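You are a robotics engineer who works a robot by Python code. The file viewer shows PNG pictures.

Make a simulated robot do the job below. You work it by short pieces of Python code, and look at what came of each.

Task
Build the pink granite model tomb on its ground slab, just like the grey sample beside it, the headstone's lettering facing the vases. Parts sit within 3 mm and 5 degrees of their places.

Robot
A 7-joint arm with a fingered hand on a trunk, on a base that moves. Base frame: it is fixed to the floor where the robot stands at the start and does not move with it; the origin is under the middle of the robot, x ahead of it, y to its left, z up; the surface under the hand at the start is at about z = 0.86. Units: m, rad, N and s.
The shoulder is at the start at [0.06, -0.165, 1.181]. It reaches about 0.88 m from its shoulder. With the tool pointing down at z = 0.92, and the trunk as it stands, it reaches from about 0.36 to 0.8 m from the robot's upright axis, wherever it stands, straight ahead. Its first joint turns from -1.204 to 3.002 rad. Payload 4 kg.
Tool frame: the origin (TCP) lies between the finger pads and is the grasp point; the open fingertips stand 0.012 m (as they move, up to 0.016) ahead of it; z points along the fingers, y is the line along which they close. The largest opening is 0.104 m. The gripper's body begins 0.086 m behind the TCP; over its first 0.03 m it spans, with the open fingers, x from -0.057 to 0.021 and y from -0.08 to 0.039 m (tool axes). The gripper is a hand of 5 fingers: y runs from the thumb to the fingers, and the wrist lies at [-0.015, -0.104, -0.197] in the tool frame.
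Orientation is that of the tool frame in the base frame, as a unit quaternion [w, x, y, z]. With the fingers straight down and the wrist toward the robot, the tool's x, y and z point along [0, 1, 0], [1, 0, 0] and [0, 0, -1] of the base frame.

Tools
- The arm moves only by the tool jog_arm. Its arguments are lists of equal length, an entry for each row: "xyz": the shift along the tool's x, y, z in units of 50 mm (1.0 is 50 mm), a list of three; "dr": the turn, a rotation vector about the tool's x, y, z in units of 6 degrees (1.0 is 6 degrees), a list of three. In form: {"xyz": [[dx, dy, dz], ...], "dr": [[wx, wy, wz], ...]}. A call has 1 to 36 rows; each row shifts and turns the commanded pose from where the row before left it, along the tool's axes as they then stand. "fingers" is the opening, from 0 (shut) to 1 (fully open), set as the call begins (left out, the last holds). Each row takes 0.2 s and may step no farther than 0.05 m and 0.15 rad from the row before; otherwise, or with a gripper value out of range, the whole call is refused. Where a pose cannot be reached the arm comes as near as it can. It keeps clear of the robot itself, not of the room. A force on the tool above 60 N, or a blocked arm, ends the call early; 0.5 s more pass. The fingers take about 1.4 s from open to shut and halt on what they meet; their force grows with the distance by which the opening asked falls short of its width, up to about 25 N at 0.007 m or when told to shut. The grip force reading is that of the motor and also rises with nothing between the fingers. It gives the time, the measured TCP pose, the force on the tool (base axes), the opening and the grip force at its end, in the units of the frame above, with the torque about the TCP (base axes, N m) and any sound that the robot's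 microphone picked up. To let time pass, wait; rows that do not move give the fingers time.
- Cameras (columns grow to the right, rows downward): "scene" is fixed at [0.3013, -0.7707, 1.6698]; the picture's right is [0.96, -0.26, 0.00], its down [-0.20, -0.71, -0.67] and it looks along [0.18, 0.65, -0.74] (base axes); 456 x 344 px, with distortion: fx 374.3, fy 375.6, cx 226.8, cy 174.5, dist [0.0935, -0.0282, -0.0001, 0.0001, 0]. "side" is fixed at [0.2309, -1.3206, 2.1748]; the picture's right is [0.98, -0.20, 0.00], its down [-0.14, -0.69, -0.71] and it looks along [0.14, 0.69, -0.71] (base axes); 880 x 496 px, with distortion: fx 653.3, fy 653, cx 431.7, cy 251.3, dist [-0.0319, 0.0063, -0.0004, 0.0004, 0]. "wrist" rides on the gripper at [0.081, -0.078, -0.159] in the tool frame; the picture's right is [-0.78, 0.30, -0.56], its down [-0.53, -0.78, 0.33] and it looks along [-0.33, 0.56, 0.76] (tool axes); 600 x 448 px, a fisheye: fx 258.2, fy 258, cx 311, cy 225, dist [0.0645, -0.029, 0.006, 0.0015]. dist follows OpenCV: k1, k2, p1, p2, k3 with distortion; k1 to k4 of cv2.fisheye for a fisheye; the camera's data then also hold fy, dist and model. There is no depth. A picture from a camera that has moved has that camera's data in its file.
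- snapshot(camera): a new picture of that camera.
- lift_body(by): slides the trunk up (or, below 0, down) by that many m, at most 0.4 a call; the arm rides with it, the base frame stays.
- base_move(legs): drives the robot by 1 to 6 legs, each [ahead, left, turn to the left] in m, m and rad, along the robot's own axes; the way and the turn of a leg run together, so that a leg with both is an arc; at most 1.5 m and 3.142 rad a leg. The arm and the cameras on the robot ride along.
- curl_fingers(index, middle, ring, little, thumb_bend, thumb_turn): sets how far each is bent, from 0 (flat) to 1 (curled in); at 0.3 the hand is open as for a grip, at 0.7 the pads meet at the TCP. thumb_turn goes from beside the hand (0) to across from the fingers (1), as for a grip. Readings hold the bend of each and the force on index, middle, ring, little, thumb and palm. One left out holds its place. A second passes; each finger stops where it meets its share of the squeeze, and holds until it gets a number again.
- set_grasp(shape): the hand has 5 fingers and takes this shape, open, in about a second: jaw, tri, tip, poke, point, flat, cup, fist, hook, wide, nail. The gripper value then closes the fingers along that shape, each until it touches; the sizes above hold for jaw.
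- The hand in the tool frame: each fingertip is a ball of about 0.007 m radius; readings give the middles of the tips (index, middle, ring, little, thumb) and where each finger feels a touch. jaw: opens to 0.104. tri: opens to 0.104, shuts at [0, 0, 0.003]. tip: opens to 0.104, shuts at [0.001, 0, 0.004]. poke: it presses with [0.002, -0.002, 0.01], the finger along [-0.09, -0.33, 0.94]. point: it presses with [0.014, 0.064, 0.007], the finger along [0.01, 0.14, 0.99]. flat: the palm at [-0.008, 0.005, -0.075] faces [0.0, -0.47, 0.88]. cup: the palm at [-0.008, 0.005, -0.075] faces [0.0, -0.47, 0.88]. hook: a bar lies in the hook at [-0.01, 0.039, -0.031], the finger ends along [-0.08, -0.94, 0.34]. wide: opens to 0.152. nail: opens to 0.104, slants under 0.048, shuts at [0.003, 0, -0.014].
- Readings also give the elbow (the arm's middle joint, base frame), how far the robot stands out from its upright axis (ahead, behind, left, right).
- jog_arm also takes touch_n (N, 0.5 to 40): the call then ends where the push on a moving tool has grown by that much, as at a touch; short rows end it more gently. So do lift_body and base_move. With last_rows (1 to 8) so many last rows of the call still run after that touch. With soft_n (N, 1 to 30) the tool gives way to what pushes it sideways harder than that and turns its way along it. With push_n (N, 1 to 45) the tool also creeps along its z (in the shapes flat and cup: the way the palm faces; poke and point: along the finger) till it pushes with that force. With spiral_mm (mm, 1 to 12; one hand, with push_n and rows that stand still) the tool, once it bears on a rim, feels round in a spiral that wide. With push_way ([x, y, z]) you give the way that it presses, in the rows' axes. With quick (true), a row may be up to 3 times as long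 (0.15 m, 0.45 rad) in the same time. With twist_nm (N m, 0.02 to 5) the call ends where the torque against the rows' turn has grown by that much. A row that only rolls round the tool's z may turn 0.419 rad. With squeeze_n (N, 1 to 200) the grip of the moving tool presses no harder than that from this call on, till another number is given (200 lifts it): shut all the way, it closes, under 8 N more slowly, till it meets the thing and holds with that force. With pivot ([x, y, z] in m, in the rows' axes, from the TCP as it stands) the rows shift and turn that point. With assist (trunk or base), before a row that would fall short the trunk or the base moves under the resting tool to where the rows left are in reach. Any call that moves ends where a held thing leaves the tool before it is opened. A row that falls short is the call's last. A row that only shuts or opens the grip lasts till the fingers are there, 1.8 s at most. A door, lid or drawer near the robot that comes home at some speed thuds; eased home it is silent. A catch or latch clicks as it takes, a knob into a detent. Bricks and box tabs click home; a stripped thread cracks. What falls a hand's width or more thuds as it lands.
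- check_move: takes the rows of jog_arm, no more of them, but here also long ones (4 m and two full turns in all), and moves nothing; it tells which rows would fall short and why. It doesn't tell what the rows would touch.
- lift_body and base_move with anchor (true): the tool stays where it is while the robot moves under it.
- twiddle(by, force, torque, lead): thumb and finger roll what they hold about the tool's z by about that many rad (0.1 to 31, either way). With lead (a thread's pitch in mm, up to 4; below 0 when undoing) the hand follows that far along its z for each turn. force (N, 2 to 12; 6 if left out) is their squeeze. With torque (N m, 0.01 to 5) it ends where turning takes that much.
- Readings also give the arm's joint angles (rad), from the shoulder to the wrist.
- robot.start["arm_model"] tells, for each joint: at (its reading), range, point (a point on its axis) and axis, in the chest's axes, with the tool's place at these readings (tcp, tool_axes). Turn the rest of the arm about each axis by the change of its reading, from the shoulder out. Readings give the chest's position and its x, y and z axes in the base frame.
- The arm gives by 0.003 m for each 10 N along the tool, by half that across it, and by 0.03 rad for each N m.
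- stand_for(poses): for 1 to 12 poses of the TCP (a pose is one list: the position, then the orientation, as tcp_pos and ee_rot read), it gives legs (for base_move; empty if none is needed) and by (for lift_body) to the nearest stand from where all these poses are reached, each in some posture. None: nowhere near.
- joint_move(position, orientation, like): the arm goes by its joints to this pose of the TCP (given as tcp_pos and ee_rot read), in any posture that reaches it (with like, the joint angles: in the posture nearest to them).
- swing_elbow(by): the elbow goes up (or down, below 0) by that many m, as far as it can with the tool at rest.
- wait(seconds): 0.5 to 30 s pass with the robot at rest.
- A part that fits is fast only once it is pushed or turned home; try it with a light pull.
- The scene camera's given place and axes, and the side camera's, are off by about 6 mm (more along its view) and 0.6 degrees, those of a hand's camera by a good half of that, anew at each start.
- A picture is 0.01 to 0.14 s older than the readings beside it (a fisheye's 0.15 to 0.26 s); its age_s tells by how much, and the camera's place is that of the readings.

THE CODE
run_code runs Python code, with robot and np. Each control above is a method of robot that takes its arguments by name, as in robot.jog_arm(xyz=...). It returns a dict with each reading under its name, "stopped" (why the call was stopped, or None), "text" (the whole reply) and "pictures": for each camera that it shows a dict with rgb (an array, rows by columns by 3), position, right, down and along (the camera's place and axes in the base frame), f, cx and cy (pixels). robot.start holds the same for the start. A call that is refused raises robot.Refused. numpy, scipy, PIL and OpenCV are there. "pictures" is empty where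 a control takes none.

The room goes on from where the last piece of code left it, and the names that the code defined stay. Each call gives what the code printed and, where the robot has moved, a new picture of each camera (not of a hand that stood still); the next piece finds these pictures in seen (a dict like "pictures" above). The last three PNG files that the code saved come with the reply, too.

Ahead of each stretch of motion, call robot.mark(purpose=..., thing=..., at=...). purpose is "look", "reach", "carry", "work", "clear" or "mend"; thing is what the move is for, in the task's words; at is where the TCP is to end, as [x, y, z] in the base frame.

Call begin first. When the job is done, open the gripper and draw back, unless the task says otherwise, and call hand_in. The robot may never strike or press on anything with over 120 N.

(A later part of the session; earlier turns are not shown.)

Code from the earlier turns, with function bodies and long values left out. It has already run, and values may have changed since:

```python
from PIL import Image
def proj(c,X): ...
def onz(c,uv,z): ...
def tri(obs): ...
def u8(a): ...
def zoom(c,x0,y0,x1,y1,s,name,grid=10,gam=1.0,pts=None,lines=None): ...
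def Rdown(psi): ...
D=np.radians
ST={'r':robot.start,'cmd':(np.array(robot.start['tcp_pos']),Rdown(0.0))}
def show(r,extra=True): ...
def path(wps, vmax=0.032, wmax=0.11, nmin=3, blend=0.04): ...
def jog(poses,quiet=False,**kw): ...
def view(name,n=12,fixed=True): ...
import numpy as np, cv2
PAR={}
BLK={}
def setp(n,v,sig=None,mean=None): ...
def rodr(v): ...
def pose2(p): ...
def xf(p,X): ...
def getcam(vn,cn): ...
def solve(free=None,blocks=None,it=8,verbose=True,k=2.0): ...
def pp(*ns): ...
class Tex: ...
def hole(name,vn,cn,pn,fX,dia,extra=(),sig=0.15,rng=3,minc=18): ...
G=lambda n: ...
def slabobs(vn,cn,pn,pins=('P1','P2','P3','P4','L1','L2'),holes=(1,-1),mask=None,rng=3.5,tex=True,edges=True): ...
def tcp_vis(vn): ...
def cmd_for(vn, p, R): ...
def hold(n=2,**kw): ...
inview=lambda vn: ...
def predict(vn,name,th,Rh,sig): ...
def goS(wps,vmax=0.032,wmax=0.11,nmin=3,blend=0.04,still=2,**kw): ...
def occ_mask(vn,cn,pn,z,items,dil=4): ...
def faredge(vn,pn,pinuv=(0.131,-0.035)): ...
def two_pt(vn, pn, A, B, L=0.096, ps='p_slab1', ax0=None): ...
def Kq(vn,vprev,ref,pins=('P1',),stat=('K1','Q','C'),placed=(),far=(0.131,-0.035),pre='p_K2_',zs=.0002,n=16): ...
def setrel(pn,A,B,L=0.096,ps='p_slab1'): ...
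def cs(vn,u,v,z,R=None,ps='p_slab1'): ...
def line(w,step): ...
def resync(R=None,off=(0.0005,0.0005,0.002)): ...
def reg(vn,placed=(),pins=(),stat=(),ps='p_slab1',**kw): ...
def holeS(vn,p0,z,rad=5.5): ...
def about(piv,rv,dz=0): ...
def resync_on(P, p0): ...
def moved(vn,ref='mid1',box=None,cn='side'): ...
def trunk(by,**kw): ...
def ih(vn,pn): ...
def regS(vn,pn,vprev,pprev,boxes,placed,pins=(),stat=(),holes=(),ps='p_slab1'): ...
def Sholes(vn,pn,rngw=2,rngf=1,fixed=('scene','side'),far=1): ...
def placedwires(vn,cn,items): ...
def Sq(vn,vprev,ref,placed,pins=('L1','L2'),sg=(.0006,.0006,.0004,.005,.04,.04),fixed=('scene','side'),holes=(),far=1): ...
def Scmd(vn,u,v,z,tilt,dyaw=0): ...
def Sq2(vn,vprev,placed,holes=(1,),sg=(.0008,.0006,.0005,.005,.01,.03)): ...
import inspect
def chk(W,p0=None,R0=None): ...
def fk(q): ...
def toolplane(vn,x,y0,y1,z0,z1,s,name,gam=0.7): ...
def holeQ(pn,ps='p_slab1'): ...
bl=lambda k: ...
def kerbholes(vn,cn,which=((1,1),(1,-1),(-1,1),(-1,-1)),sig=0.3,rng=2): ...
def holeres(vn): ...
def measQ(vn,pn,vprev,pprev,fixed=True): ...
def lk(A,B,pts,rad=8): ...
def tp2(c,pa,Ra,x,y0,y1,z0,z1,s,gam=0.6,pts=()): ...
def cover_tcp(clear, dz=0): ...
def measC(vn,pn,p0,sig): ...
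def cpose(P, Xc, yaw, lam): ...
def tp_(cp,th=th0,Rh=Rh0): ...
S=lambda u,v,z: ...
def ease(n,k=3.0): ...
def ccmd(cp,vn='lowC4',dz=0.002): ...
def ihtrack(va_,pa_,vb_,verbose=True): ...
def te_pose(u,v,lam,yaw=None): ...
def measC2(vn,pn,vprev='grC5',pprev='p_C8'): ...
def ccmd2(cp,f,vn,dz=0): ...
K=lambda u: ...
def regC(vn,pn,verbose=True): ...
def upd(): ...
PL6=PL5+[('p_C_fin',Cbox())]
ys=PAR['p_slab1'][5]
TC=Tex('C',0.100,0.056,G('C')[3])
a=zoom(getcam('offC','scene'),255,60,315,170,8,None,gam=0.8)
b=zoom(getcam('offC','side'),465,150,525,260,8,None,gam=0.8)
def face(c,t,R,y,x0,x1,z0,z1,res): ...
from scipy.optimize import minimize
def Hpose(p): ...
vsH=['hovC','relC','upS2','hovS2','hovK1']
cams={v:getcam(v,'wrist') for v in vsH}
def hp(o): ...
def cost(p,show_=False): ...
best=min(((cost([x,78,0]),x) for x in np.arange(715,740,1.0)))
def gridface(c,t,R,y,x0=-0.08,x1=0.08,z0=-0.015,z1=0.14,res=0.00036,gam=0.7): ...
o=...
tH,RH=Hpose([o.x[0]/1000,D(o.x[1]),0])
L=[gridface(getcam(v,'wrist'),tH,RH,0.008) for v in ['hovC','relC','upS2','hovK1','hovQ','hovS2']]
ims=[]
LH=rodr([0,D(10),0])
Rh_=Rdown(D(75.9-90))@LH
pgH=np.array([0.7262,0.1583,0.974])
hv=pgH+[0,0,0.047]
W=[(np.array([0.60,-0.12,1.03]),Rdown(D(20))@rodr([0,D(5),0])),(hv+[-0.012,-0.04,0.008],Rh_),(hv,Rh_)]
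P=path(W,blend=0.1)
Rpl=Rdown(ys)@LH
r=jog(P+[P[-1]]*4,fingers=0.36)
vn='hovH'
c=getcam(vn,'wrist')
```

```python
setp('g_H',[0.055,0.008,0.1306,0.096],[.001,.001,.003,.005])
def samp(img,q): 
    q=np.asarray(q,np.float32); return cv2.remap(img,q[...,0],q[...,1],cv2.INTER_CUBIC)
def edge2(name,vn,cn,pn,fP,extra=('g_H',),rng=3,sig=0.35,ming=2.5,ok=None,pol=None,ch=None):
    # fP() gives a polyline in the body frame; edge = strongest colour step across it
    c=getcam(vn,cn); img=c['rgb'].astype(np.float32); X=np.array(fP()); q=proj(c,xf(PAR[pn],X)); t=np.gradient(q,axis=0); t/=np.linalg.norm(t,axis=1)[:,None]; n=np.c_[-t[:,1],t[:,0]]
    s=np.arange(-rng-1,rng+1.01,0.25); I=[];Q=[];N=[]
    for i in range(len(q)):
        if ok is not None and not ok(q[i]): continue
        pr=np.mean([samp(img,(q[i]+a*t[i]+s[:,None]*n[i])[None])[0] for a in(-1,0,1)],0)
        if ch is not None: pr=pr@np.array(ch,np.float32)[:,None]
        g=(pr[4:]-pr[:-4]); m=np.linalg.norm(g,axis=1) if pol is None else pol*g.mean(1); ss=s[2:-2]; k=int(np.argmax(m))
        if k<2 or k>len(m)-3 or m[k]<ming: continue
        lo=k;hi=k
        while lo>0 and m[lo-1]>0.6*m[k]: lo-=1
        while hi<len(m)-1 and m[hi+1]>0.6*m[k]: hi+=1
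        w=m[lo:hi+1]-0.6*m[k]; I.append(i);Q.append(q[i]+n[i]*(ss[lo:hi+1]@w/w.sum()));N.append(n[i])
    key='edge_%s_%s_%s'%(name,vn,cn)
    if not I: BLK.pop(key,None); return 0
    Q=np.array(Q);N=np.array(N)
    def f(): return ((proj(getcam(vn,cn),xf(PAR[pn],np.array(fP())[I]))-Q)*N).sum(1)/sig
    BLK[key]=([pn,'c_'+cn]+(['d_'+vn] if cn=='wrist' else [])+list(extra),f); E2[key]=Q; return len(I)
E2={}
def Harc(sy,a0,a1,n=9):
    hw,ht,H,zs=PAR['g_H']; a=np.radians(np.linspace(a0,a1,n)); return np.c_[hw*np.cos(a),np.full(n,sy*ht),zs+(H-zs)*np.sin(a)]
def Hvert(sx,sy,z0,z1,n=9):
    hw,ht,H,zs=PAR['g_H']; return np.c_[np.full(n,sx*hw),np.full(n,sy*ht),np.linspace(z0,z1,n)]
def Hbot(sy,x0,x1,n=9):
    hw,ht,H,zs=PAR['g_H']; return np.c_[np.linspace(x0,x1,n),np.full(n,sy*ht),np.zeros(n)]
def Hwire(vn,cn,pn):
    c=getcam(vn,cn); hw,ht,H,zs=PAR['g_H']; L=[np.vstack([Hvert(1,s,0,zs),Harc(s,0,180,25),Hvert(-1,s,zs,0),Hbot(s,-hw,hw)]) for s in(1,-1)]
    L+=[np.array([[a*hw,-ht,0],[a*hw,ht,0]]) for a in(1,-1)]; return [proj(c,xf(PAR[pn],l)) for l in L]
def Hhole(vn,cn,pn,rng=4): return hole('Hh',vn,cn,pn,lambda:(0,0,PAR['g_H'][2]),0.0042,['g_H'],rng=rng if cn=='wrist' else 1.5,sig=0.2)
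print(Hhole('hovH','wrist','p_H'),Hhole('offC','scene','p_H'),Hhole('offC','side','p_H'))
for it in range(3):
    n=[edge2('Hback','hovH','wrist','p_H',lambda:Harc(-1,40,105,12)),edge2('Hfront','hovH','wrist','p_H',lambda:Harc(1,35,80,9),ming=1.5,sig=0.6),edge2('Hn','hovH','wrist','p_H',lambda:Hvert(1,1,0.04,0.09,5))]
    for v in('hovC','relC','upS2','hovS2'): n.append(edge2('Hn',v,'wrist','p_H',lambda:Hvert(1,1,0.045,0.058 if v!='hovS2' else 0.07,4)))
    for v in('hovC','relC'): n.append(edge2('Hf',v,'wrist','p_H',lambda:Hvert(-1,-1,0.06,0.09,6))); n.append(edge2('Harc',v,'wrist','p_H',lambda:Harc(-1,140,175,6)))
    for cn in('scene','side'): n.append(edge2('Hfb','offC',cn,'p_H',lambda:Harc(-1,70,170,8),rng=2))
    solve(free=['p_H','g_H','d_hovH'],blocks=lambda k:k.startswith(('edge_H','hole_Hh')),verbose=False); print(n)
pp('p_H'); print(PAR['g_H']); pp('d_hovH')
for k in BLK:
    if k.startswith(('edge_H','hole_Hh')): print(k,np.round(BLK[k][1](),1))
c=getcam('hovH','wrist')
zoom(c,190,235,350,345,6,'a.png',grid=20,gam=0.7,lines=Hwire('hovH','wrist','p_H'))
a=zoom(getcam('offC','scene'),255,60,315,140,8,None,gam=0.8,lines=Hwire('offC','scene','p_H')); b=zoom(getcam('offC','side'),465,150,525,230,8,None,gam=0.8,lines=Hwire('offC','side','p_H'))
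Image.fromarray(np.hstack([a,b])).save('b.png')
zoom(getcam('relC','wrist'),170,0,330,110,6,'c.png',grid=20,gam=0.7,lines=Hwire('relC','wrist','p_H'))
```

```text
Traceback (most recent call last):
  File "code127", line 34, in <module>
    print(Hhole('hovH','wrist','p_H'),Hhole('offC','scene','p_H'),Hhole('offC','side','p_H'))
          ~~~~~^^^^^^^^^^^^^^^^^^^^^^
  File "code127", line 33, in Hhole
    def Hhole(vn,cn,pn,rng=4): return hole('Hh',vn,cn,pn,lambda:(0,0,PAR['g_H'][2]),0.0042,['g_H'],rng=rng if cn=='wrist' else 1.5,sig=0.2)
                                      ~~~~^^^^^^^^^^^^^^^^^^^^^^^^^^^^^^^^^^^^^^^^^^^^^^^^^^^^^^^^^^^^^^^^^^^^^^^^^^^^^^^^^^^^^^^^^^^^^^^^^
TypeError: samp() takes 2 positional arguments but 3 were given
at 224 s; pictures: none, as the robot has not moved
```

```python
import dis,types,linecache,gc
samp2=samp
users=[k for k,f in list(globals().items()) if isinstance(f,types.FunctionType) and 'samp' in f.__code__.co_names]; print(users)
old=[f for f in gc.get_objects() if isinstance(f,types.FunctionType) and f.__name__=='samp']; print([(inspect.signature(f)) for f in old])
for u in users:
    if u=='edge2': continue
    ins=list(dis.get_instructions(globals()[u]))
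    for i,x in enumerate(ins):
        if x.argval=='samp': print(u,[(y.opname[:9],y.argrepr) for y in ins[max(0,i-14):i+40]]); print()
```

```text
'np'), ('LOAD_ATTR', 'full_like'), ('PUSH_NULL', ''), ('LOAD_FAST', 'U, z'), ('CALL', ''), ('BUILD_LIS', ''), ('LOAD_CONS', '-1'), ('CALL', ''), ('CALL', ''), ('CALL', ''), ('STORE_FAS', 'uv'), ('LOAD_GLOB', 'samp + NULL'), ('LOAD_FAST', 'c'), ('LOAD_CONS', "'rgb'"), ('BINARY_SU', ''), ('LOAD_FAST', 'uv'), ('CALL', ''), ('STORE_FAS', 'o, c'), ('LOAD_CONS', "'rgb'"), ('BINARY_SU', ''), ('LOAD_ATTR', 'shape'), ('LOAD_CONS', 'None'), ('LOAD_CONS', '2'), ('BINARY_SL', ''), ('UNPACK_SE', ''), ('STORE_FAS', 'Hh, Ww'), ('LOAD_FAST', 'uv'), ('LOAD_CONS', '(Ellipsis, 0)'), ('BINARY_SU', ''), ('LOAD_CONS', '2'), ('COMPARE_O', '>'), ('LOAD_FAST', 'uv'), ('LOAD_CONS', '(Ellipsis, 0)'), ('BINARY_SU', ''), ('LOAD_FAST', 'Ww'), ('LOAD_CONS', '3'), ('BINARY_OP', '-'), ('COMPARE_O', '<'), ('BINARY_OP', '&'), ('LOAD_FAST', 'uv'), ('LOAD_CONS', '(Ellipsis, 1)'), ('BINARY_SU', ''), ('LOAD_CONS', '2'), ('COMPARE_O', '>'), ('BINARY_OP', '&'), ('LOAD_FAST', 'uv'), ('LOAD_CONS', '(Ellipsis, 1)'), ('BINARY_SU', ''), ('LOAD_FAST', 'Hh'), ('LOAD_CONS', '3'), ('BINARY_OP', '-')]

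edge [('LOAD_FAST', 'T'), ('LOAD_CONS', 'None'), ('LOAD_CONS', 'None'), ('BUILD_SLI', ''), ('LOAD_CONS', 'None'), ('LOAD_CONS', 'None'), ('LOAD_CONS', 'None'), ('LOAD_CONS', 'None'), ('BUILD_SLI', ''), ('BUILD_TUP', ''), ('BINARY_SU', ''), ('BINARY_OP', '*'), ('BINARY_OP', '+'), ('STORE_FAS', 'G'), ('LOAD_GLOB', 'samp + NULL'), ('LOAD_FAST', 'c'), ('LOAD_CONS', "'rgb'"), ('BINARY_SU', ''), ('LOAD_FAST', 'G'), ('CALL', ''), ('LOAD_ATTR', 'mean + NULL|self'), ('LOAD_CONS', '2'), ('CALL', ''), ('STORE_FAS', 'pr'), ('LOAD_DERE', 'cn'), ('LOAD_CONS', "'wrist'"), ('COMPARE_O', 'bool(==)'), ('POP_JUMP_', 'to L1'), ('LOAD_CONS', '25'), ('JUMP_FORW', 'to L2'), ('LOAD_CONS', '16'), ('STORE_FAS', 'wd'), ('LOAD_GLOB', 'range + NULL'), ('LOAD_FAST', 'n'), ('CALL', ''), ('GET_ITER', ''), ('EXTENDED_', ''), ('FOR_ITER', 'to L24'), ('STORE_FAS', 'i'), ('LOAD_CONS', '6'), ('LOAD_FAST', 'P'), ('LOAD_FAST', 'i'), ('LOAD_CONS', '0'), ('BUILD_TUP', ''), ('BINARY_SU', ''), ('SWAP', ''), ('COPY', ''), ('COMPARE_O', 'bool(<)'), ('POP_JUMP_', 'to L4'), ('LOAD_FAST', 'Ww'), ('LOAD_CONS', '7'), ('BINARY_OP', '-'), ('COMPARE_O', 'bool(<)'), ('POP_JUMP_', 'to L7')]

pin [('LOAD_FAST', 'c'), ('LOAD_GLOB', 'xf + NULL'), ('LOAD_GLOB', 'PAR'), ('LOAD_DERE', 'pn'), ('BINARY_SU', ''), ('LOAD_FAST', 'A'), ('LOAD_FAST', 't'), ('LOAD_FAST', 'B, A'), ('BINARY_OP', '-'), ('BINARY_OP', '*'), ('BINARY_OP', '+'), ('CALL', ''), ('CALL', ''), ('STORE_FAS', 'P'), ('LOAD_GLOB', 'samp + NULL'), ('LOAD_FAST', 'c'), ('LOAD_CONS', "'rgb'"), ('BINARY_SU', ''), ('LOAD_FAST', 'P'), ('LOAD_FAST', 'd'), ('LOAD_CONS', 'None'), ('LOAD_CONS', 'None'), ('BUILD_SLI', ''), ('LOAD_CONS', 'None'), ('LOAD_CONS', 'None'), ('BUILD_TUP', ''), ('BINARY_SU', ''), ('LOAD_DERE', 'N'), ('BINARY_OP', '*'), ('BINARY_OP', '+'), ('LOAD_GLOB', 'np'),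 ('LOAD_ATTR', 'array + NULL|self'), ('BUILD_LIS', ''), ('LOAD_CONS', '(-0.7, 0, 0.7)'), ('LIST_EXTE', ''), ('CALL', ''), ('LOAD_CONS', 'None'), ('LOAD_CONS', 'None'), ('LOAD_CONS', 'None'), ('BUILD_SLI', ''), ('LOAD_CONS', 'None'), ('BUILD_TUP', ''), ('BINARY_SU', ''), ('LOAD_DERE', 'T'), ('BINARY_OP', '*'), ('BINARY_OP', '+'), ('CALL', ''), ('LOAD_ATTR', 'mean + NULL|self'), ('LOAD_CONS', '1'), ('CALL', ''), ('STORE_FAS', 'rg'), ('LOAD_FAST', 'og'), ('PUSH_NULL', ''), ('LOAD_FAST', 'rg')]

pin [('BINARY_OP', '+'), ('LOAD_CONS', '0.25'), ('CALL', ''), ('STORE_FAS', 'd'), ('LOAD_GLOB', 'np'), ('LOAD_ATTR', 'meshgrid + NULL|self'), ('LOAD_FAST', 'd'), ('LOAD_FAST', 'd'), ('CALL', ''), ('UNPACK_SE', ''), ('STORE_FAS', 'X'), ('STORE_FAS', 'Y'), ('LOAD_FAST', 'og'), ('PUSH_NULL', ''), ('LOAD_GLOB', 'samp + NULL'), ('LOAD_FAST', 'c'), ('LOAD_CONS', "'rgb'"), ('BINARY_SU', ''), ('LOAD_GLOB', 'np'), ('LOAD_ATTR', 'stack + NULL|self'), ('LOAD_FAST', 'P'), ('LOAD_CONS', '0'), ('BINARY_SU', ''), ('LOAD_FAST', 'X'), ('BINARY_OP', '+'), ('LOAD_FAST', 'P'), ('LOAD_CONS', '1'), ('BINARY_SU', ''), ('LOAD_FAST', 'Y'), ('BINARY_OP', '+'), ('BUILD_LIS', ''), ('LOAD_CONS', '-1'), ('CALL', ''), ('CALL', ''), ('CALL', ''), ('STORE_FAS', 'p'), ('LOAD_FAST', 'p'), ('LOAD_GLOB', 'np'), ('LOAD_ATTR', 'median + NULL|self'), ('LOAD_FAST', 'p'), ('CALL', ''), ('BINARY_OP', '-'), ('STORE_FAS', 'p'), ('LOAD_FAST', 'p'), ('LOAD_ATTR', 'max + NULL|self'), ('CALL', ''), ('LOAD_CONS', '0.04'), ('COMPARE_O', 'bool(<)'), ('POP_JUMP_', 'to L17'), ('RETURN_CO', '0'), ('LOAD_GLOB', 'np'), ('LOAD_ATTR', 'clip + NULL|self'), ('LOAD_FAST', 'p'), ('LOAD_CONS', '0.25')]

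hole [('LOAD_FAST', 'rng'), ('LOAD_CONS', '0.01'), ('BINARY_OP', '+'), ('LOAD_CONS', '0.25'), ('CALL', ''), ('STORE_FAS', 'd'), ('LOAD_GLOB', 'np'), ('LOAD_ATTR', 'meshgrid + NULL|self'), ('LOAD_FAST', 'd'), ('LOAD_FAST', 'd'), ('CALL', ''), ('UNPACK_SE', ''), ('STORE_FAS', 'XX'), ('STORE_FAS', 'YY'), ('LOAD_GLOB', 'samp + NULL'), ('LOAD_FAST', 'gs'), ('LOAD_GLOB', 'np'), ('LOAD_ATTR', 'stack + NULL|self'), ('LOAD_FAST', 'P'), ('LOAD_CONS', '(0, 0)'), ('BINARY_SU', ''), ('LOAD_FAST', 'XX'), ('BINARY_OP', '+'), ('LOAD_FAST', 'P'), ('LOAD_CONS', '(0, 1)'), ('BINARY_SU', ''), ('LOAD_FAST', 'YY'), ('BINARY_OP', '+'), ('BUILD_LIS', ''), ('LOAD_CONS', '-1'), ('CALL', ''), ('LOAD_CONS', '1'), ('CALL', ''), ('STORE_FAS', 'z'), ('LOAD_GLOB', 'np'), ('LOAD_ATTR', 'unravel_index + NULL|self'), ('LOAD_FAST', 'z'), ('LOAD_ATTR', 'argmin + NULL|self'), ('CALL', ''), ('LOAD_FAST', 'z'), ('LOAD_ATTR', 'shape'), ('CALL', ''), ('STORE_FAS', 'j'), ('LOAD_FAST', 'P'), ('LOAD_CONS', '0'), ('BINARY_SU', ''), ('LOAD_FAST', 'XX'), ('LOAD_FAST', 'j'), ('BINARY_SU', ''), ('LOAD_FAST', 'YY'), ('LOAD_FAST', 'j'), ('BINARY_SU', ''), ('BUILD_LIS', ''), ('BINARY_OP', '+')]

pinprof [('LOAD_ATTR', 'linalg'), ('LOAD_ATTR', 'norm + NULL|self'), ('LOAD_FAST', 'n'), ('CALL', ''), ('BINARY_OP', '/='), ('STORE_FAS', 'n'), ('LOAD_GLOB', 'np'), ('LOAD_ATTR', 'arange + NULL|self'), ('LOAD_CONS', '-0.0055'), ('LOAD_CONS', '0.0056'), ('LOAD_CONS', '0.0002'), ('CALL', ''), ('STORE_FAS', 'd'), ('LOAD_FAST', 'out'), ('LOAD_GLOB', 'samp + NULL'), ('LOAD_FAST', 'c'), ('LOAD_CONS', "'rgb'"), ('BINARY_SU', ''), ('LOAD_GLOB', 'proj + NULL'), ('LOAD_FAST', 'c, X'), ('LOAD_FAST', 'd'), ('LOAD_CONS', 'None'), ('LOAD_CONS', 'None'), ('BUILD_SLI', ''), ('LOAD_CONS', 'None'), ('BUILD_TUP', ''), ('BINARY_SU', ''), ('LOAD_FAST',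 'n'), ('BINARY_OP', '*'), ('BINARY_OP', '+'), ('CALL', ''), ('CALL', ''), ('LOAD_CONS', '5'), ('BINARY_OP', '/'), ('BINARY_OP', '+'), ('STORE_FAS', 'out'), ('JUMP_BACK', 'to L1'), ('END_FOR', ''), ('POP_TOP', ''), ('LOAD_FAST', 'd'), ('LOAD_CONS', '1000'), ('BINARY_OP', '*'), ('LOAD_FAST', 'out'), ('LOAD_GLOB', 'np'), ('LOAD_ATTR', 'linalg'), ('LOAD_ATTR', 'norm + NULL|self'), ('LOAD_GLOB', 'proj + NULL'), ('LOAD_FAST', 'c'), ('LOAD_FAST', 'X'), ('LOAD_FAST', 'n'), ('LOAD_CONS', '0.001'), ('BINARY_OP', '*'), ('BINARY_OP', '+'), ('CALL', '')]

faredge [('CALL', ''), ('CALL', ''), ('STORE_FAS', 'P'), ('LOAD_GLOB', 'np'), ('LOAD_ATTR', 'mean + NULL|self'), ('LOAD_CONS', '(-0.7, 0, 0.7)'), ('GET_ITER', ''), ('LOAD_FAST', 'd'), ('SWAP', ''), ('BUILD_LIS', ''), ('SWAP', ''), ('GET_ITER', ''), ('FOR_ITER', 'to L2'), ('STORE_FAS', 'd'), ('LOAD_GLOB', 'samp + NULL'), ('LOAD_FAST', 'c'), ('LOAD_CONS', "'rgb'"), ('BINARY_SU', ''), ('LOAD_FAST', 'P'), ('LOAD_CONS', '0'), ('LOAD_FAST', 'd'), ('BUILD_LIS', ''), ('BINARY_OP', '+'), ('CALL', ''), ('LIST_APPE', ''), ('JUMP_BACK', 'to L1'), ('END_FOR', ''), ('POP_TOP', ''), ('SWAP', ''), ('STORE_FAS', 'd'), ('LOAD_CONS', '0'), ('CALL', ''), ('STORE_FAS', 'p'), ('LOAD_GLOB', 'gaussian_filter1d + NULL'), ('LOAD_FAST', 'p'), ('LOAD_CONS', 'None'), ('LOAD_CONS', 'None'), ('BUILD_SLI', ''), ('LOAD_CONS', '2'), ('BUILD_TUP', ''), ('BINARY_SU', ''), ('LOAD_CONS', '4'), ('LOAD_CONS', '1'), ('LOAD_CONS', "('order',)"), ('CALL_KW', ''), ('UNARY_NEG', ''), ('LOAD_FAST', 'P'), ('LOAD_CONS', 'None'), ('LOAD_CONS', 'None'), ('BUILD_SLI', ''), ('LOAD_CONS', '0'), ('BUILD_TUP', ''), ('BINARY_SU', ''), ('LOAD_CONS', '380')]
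at 224 s; pictures: none, as the robot has not moved
```

```python
from scipy.ndimage import map_coordinates, spline_filter
_SC={}
def samp(img,uv,order=3):
    uv=np.asarray(uv,float); co=[uv[...,1],uv[...,0]]
    if img.ndim==2: return map_coordinates(np.asarray(img,float),co,order=order,mode='nearest')
    if order==3:
        k=id(img)
        if k not in _SC or _SC[k][0] is not img:
            if len(_SC)>12: _SC.clear()
            _SC[k]=(img,[spline_filter(img[...,i].astype(float),3,mode='nearest') for i in range(img.shape[2])])
        return np.stack([map_coordinates(f,co,order=3,mode='nearest',prefilter=False) for f in _SC[k][1]],-1)
    return np.stack([map_coordinates(img[...,i].astype(float),co,order=order,mode='nearest') for i in range(img.shape[2])],-1)
print('check, was 268.38 246.83:',hole('tst','upQ','wrist','p_Q_up',lambda:(G('slab')[5],0,G('Q')[2]),0.0042,['g_Q','g_slab'],rng=3)[:2]); BLK.pop('hole_tst_upQ_wrist')
print(Hhole('hovH','wrist','p_H'),Hhole('offC','scene','p_H'),Hhole('offC','side','p_H'))
for it in range(3):
    n=[edge2('Hback','hovH','wrist','p_H',lambda:Harc(-1,40,105,12)),edge2('Hfront','hovH','wrist','p_H',lambda:Harc(1,35,80,9),ming=1.5,sig=0.6),edge2('Hn','hovH','wrist','p_H',lambda:Hvert(1,1,0.04,0.09,5))]
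    for v in('hovC','relC','upS2','hovS2'): n.append(edge2('Hn',v,'wrist','p_H',lambda:Hvert(1,1,0.045,0.058,4)))
    for v in('hovC','relC'): n.append(edge2('Hf',v,'wrist','p_H',lambda:Hvert(-1,-1,0.06,0.09,6))); n.append(edge2('Harc',v,'wrist','p_H',lambda:Harc(-1,140,175,6)))
    for cn in('scene','side'): n.append(edge2('Hfb','offC',cn,'p_H',lambda:Harc(-1,70,170,8),rng=2))
    solve(free=['p_H','g_H','d_hovH'],blocks=lambda k:k.startswith(('edge_H','hole_Hh')),verbose=False); print(n)
pp('p_H'); print(PAR['g_H']); pp('d_hovH')
for k in BLK:
    if k.startswith(('edge_H','hole_Hh')): print(k,np.round(BLK[k][1](),1))
c=getcam('hovH','wrist')
zoom(c,190,235,350,345,6,'a.png',grid=20,gam=0.7,lines=Hwire('hovH','wrist','p_H'))
a=zoom(getcam('offC','scene'),255,60,315,140,8,None,gam=0.8,lines=Hwire('offC','scene','p_H')); b=zoom(getcam('offC','side'),465,150,525,230,8,None,gam=0.8,lines=Hwire('offC','side','p_H'))
Image.fromarray(np.hstack([a,b])).save('b.png')
zoom(getcam('relC','wrist'),170,0,330,110,6,'c.png',grid=20,gam=0.7,lines=Hwire('relC','wrist','p_H'))
```

```text
check, was 268.38 246.83: [268.37903192 246.83343315]
[ 2.93548435e+02  2.80556029e+02  1.22875775e+00  6.96370140e+01
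 -2.49170603e-01 -1.25461501e-01  8.37698893e-01  9.16349745e-01] [ 2.80247056e+02  7.71120542e+01  2.02968992e-01  1.33677668e+02
 -9.92993612e-01 -2.35033832e+00  3.78616229e-01  1.88102504e+00] [ 4.92342206e+02  1.67145398e+02  6.74616461e-01  1.23377178e+02
 -1.30152427e+00 -6.39321649e+00  3.95331331e-01  1.26802460e+00]
[11, 9, 5, 4, 4, 4, 4, 6, 6, 6, 5, 8, 8]
[12, 9, 5, 4, 4, 3, 4, 6, 6, 6, 6, 8, 8]
[12, 9, 5, 4, 4, 2, 4, 6, 6, 6, 6, 8, 8]
p_H mm [727.01 158.   861.51] deg [-7.1800e-01  1.7000e-02  7.6458e+01] +- [0.83 0.19 0.49] [0.405 0.142 0.249]
[0.05554379 0.00816348 0.1329393  0.09962669]
d_hovH mm [-1.51 -0.09 -1.24] deg [ 0.007 -0.145  0.042] +- [0.48 0.48 0.75] [0.103 0.099 0.109]
hole_Hh_hovH_wrist [0.5 0.1]
hole_Hh_offC_scene [ 2.6 -2.6]
hole_Hh_offC_side [ 1.3 -3.4]
edge_Hback_hovH_wrist [-0.8 -0.1  0.2  0.5  0.7  1.2 -0.4 -0.7 -1.  -1.3  0.2  1.5]
edge_Hfront_hovH_wrist [-1.2  0.1  1.3  0.8  0.6  0.9 -0.5 -0.  -0.6]
edge_Hn_hovH_wrist [-0.2 -0.   0.1 -0.7 -1.7]
edge_Hn_hovC_wrist [ 0.  -0.1 -0.7 -0.7]
edge_Hn_relC_wrist [ 0.3  0.3 -0.1  0.1]
edge_Hn_upS2_wrist [-1.5  0.1]
edge_Hn_hovS2_wrist [3.2 3.1 4.6 0.6]
edge_Hf_hovC_wrist [ 0.1 -0.  -1.  -0.9 -0.3 -1.1]
edge_Harc_hovC_wrist [ 1.5  0.5  1.1 -0.8 -1.6 -0.7]
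edge_Hf_relC_wrist [ 0.6  0.3 -0.1 -0.6  0.   0.2]
edge_Harc_relC_wrist [ 1.8  0.5  0.9 -1.4 -2.2 -1.7]
edge_Hfb_offC_scene [-0.5 -0.5  0.1 -3.5  0.6  0.1  0.1 -0.2]
edge_Hfb_offC_side [ 0.1  0.  -5.2 -3.8  1.   0.8  1.   0.6]
at 224 s; pictures: a.png, b.png, c.png
```

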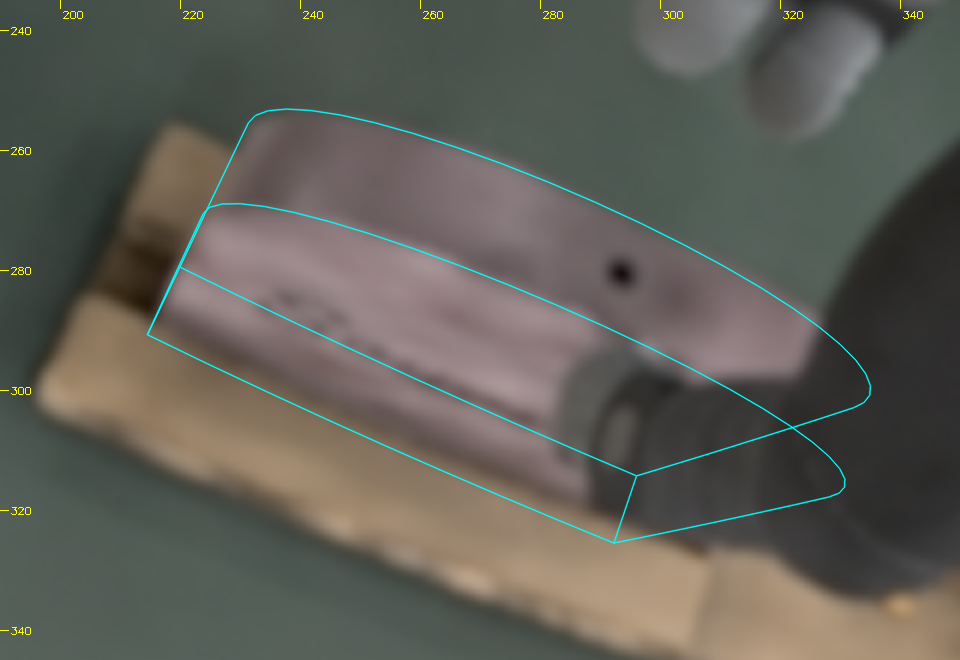

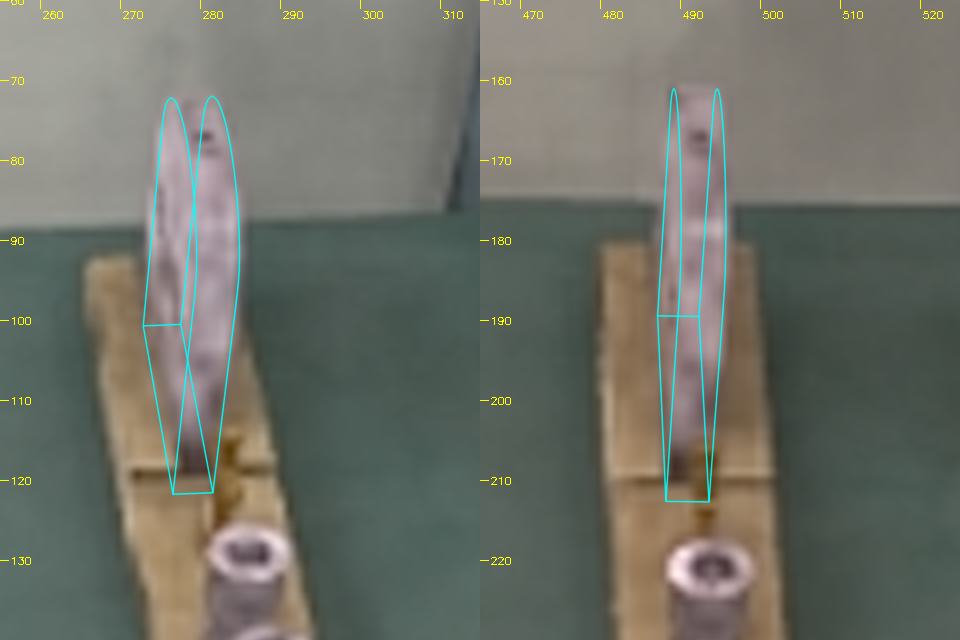

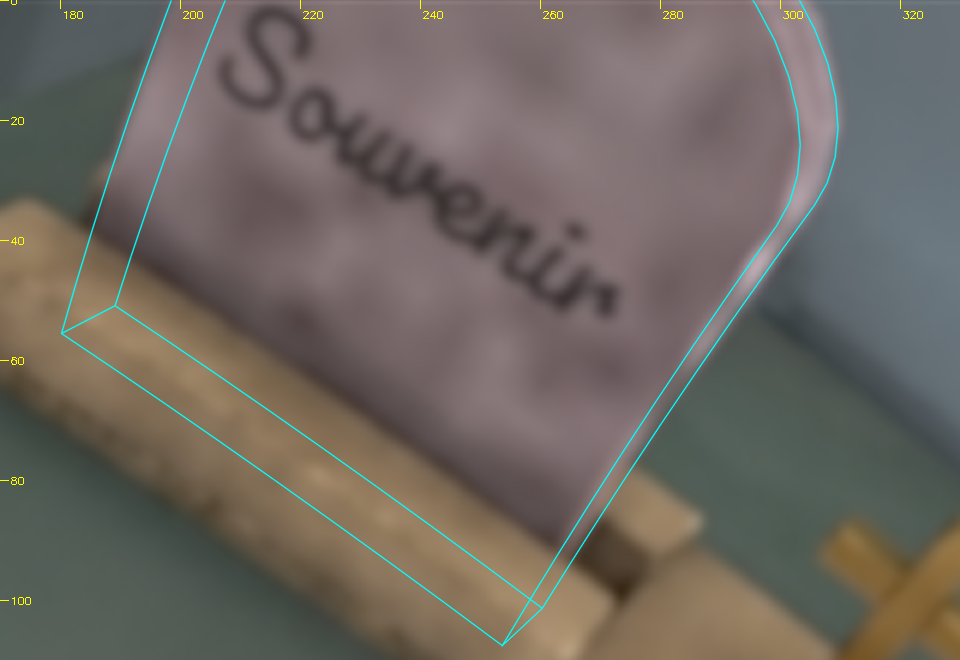

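```python
Rh_=Rdown(D(76.2-90))@LH
top=xf(PAR['p_H'],[0,0,PAR['g_H'][2]-0.018]); pgH=top-Rh_[:,1]*0.001-Rh_@[0,0,0.002]
w=cmd_for('hovH',pgH,Rh_); print((w[0]-ST['cmd'][0])*1000)
goS([w],vmax=0.02,still=2)
hold(2,fingers=0.055)
r=robot.wait(seconds=0.6); ST['r']=r; show(r)
view('grH'); vn='grH'; c=getcam(vn,'wrist')
zoom(c,190,215,370,345,5.5,'a.png',grid=20,gam=0.7,lines=Hwire(vn,'wrist','p_H'))
```

```text
[ -0.97861276  -1.13854819 -40.75319804]
t 226.1 stopped None tcp [0.7223, 0.1551, 0.9783] psi -13.62 zaxis [ 0.0409  0.164  -0.9856] | err mm [-2.9 -2.1 -1.9] deg [-0.44 -0.02  0.08]
  F [0.6, -0.7, 0.5] T [0.01, -0.01, 0.0] w 0.0381 gf 0.1 ff [0.0, 0.1, 0.1, 0.1, 0.0, 0.1]
   mean force: [-0.32, -0.02, 0.13]
   fingertips: [[0.0089, 0.0258, 0.004], [-0.0091, 0.0263, 0.0038], [-0.0241, -0.007, -0.0562], [-0.0356, -0.0075, -0.0612], [0.0001, -0.027, 0.0034]]
   joint angles: [1.293, -0.162, -1.435, 0.684, 0.691, -1.07, 1.312]
   elbow: [0.3819, -0.0902, 1.2111]
   joints allow a turn about the tool's z of: [0.349, -1.047]
   chest position: [0.004, -0.0013, 1.2998]
t 228.3 stopped None tcp [0.7236, 0.1554, 0.9775] psi -13.62 zaxis [ 0.0409  0.164  -0.9856] | err mm [-1.6 -1.8 -2.7] deg [-0.44 -0.02  0.08]
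  F [0.7, 0.6, -0.5] T [-0.02, -0.03, -0.01] w 0.0144 gf 25.0 ff [10.7, 10.7, 0.0, 0.0, 20.8, 0.1]
   mean force: [0.35, 0.41, -0.12]
   fingertips: [[0.0094, 0.0133, 0.0024], [-0.01, 0.014, 0.0032], [-0.0247, -0.0048, -0.0651], [-0.0368, -0.0063, -0.0701], [0.0, -0.0115, 0.0014]]
   touch: [[0.0097, 0.0091, 0.0035], [-0.0101, 0.0092, 0.0032], -, -, [0.0001, -0.0078, 0.0024]]
   joint angles: [1.292, -0.161, -1.435, 0.689, 0.689, -1.072, 1.316]
   elbow: [0.3819, -0.0902, 1.2111]
   joints allow a turn about the tool's z of: [0.349, -1.047]
   chest position: [0.0057, 0.0001, 1.2998]
t 228.9 stopped None tcp [0.7235, 0.1554, 0.9776] psi -13.62 zaxis [ 0.0409  0.164  -0.9856] | err mm [-1.7 -1.8 -2.6] deg [-0.44 -0.02  0.08]
  F [1.2, 0.6, -0.2] T [-0.02, -0.04, 0.01] w 0.014 gf 24.5 ff [10.6, 10.8, 0.0, 0.0, 20.9, 0.0]
   mean force: [0.67, 0.99, -0.23]
   fingertips: [[0.0094, 0.0133, 0.0024], [-0.01, 0.014, 0.0032], [-0.0247, -0.0047, -0.0656], [-0.0367, -0.0051, -0.0706], [0.0, -0.0115, 0.0014]]
   touch: [[0.0087, 0.0088, 0.0033], [-0.0101, 0.0093, 0.0029], -, -, [0.0007, -0.0073, 0.0022]]
   joint angles: [1.292, -0.159, -1.435, 0.689, 0.689, -1.072, 1.316]
   elbow: [0.3819, -0.0902, 1.2111]
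   chest position: [0.0057, 0.0001, 1.2998]
grH cam in tool [ 0.0821 -0.0795 -0.1596]
at 229 s; pictures: scene, wrist, side, a.png
```

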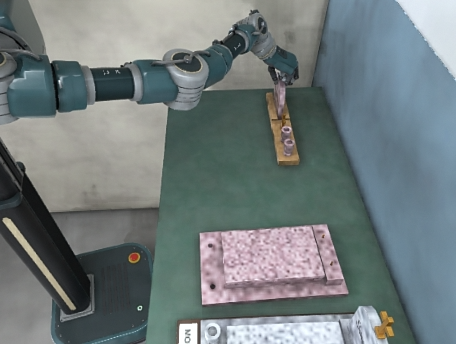

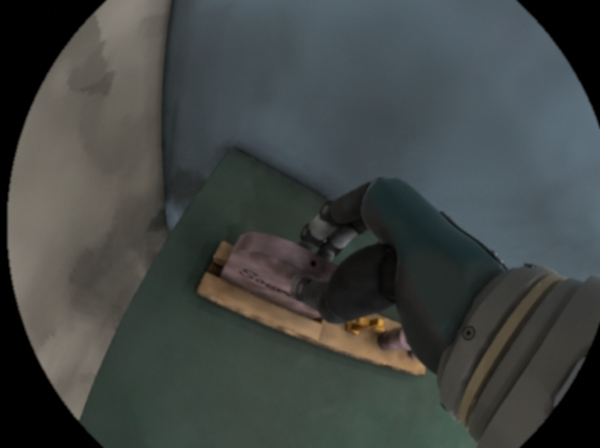

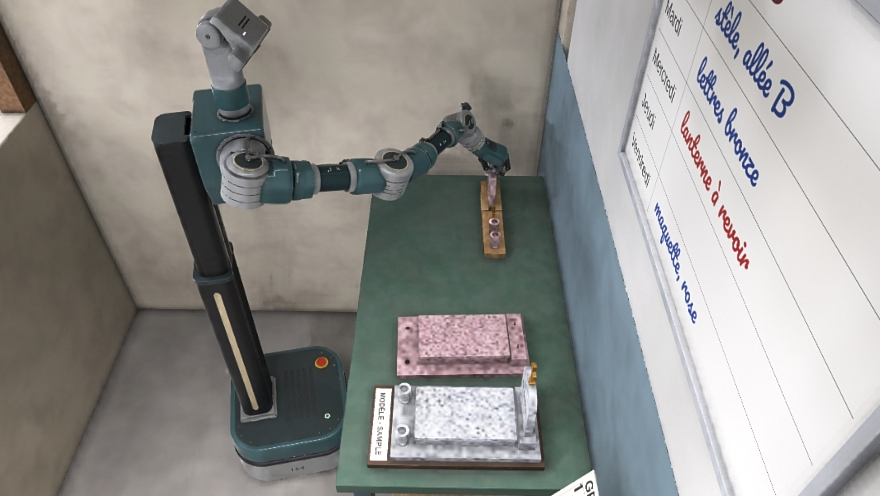

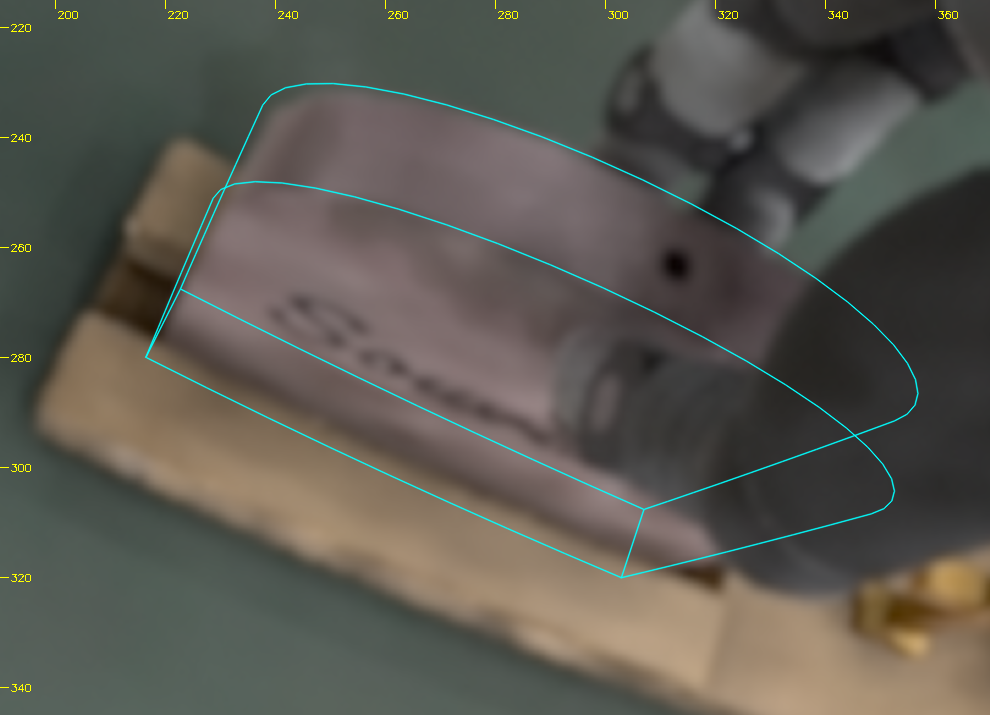

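```python
robot.mark(purpose='carry',thing='headstone',at=list(S(0.131,0,0.145)))
p0,R0=ST['cmd']; Rpl=Rdown(ys)@LH
P=[(p0+[0,0,z],R0) for z in(0.004,0.012,0.024,0.038)]
st=ST['cmd']; ST['cmd']=P[-1]
P2=path([(p0+[-0.005,0,0.06],R0),(np.array([0.635,0.10,1.06]),R0),(np.array([0.622,-0.17,1.062]),Rpl)],vmax=0.028,blend=0.04); ST['cmd']=st
P2=[p for p in P2]
print(len(P+P2),chk(P+P2))
r=jog(P+P2+[P2[-1]]*4)
view('upH'); vn='upH'; c=getcam(vn,'wrist')
th=(pose2(PAR['p_H'])[0]-tcp_vis('grH')[0])@tcp_vis('grH')[1]; Rh=tcp_vis('grH')[1].T@pose2(PAR['p_H'])[1]
predict(vn,'p_H_up',th,Rh,[.004,.004,.003,.04,.04,.04])
zoom(c,190,215,370,345,5.5,'a.png',grid=20,gam=0.7,lines=Hwire(vn,'wrist','p_H_up'))
ims=[]
for cn in('scene','side'):
    c=getcam(vn,cn); q=proj(c,xf(PAR['p_H_up'],np.array([[0,0,0.06]])))[0]; ims.append(zoom(c,q[0]-30,q[1]-50,q[0]+30,q[1]+50,9,None,gam=0.8,lines=Hwire(vn,cn,'p_H_up'))[:890,:535])
Image.fromarray(np.hstack(ims)).save('b.png')
```

```text
21 every row is in reach
t 234.7 stopped None tcp [0.623, -0.1693, 1.0608] psi -10.64 zaxis [ 0.0272  0.1701 -0.9851] | err mm [ 1.   0.7 -1.2] deg [-0.03  0.28 -0.07]
  F [0.2, 0.3, -4.9] T [0.0, 0.01, -0.03] w 0.0134 gf 24.4 ff [9.6, 10.1, 0.1, 0.1, 19.6, 0.1]
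   mean force: [-0.07, -0.06, -5.56]
   fingertips: [[0.0072, 0.0137, 0.0024], [-0.0099, 0.0123, 0.0029], [-0.025, -0.0038, -0.0662], [-0.0367, -0.0051, -0.0706], [-0.0017, -0.0124, 0.0015]]
   touch: [[0.0065, 0.0079, 0.0034], [-0.0094, 0.0087, 0.0027], -, -, [-0.0027, -0.0072, 0.0021]]
   joint angles: [1.319, 0.904, -1.374, 1.766, 0.908, -1.155, 1.192]
   elbow: [0.2798, -0.4213, 1.2508]
   joints allow a turn about the tool's z of: [2.443, -2.793]
   chest position: [0.0047, -0.0019, 1.3007]
upH cam in tool [ 0.0826 -0.0796 -0.159 ]
at 235 s; pictures: scene, wrist, side, a.png, b.png
```

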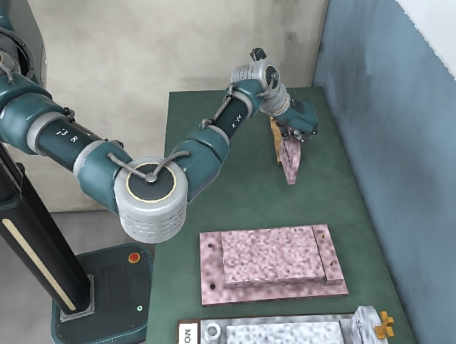

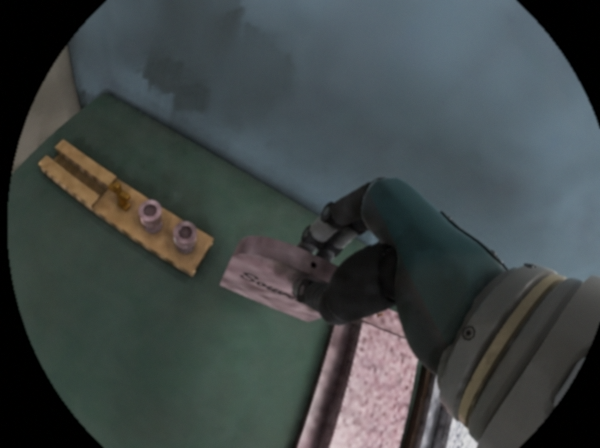

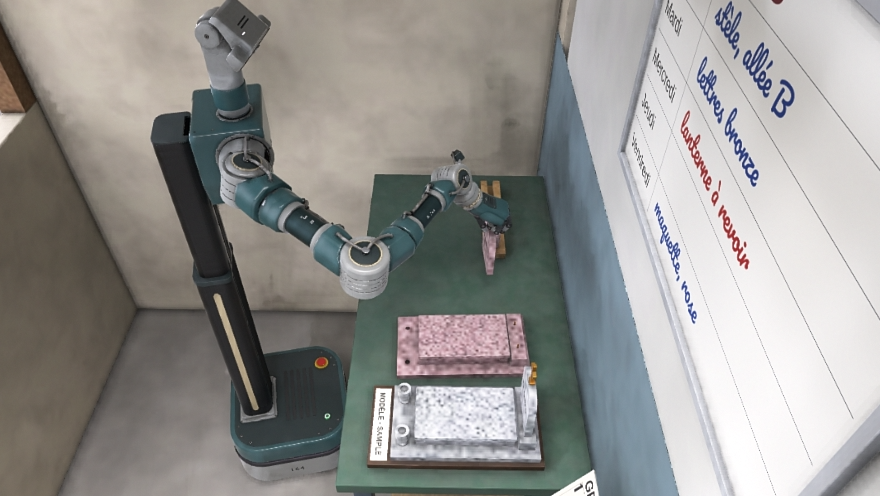

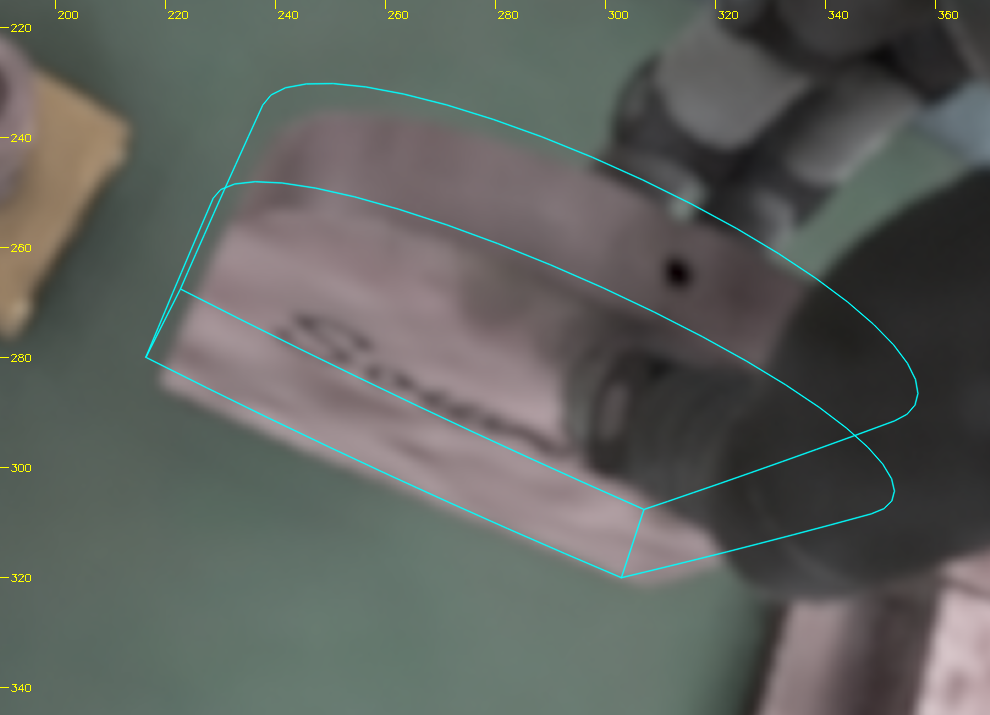

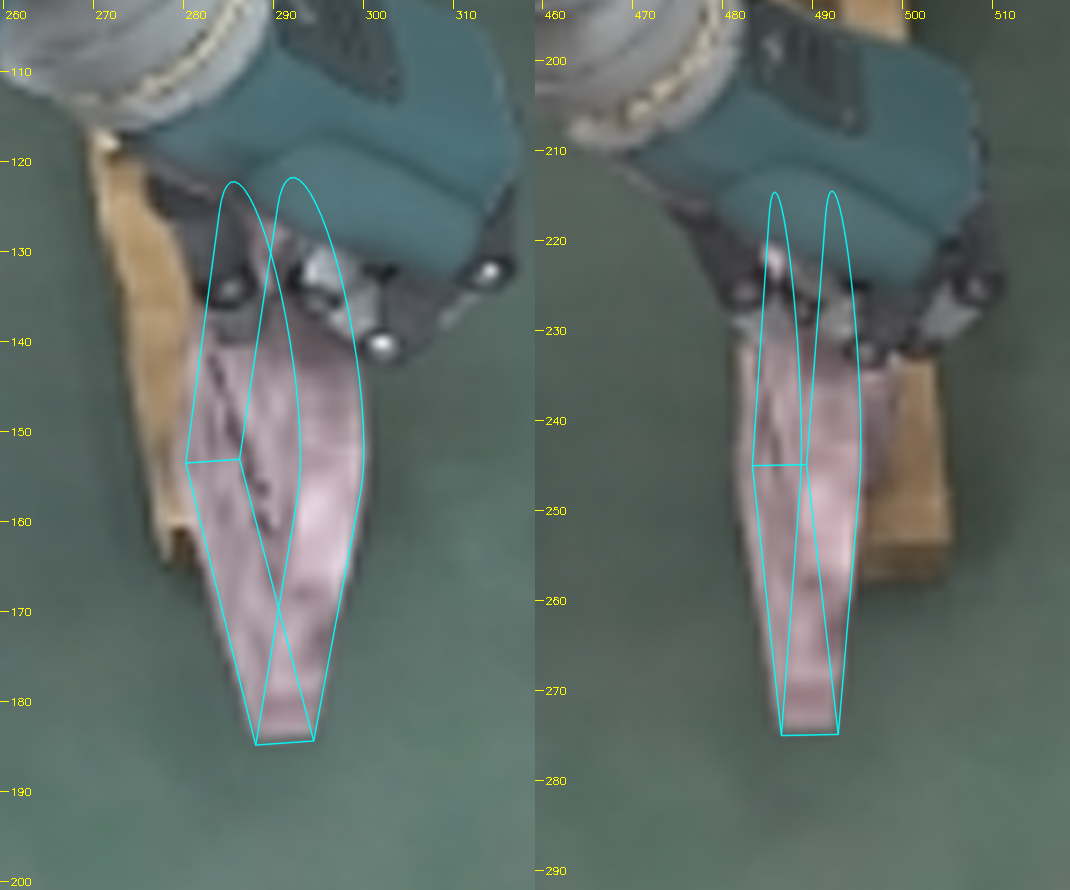

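```python
def Hend(sx,n=5):
    hw,ht,H,zs=PAR['g_H']; return np.c_[np.full(n,sx*hw),np.linspace(-0.6*ht,0.6*ht,n),np.zeros(n)]
PG=[1,-1,0]
def Hobs(vn,pn,rng=3,green=True):
    n=[Hhole(vn,'wrist',pn,4) is not None]
    n+=[edge2('Hback',vn,'wrist',pn,lambda:Harc(-1,35,78,9),rng=rng),edge2('Hn',vn,'wrist',pn,lambda:Hvert(1,1,0.008,0.09,8),rng=rng)]
    if green:
        n+=[edge2('Hb',vn,'wrist',pn,lambda:Hbot(1,-0.05,0.05,14),rng=rng),edge2('Hf',vn,'wrist',pn,lambda:Hvert(-1,1,0.008,0.03,4),rng=rng)]
        for cn in('scene','side'):
            n+=[edge2('Hb',vn,cn,pn,lambda:Hbot(1,-0.05,0.02,8),rng=2,sig=0.25),edge2('Hf',vn,cn,pn,lambda:Hvert(-1,-1,0.008,0.06,7),rng=2,sig=0.25),edge2('He',vn,cn,pn,lambda:Hend(-1,3),rng=2,sig=0.25)]
    return n
vn='upH'
mk=occ_mask(vn,'wrist','p_slab1',0,PL6,4)
for it in range(2):
    print(slabobs(vn,'wrist','p_slab1',pins=(),mask=mk,holes=()),TC.match(vn,'wrist','p_C_fin',search=0.004)); solve(free=['d_'+vn],blocks=inview(vn),verbose=False)
pp('d_'+vn)
PRI_=None
for it in range(4):
    n=Hobs(vn,'p_H_up',5 if it==0 else 3); solve(free=['p_H_up','d_'+vn]+(['g_H','p_H','d_hovH'] if it>1 else []),blocks=lambda k:inview(vn)(k) or k.startswith(('edge_H','hole_Hh')),verbose=False); print(n)
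pp('p_H_up'); pp('d_'+vn); print(PAR['g_H']); pp('p_H'); ih(vn,'p_H_up')
for k in BLK:
    if inview(vn)(k) and k.startswith(('edge_H','hole_Hh')): print(k,np.round(BLK[k][1](),1))
zoom(getcam(vn,'wrist'),190,215,370,345,5.5,'a.png',grid=20,gam=0.7,lines=Hwire(vn,'wrist','p_H_up'))
ims=[]
for cn in('scene','side'):
    c=getcam(vn,cn); q=proj(c,xf(PAR['p_H_up'],np.array([[0,0,0.06]])))[0]; ims.append(zoom(c,q[0]-30,q[1]-50,q[0]+30,q[1]+50,9,None,gam=0.8,lines=Hwire(vn,cn,'p_H_up'))[:890,:535])
Image.fromarray(np.hstack(ims)).save('b.png')
```

```text
(0, 11, 0) 33
(0, 5, 0) 34
d_upH mm [ 0.45  1.91 -1.02] deg [ 0.011  0.099 -0.106] +- [0.42 0.42 0.38] [0.065 0.054 0.046]
[False, 1, 0, 14, 4, 8, 6, 3, 8, 7, 3]
[False, 9, 8, 14, 4, 8, 6, 3, 8, 7, 3]
[True, 9, 8, 14, 4, 8, 5, 3, 8, 7, 3]
[True, 9, 8, 14, 4, 8, 5, 3, 8, 7, 3]
p_H_up mm [ 621.28 -170.4   951.05] deg [-0.425  0.755 81.71 ] +- [0.19 0.25 0.43] [0.162 0.205 0.158]
d_upH mm [ 1.3   0.64 -1.51] deg [-0.071  0.005  0.012] +- [0.38 0.34 0.37] [0.059 0.052 0.038]
[0.05528973 0.00817361 0.13084377 0.0997682 ]
p_H mm [726.04 158.11 862.27] deg [-0.225 -0.082 76.627] +- [0.81 0.18 0.46] [0.404 0.14  0.243]
inhand [-21.07   1.48 109.54] [-2.49 10.66  0.19]
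edge_Hback_upH_wrist [-0.4 -0.2  0.5  0.3  0.3 -0.  -1.3 -1.4 -1.6]
edge_Hb_upH_wrist [ 1.6  1.1  0.4  0.6  0.7  1.1 -0.3 -0.5 -0.   0.3  0.3 -0.2  0.1 -0.7]
edge_Hf_upH_wrist [-0.7 -0.4 -0.1  0.6]
edge_Hb_upH_scene [ 0.1 -0.1 -0.4 -0.6  0.6 -0.2 -0.8 -0.5]
edge_Hf_upH_scene [ 0.7  0.5  0.4 -0.8 -0.8]
edge_He_upH_scene [-1.7 -2.  -2. ]
edge_Hb_upH_side [-0.8  0.1 -1.  -0.5 -1.   0.2 -0.5 -0.3]
edge_Hf_upH_side [ 0.6  0.8 -0.8 -0.8 -0.2 -2.1 -2.4]
edge_He_upH_side [-0.1 -0.4 -0.6]
edge_Hn_upH_wrist [-0.1  0.2  0.2  0.  -0.3 -0.5 -0.9 -1.3]
hole_Hh_upH_wrist [13.1  1.5]
at 235 s; pictures: a.png, b.png
```

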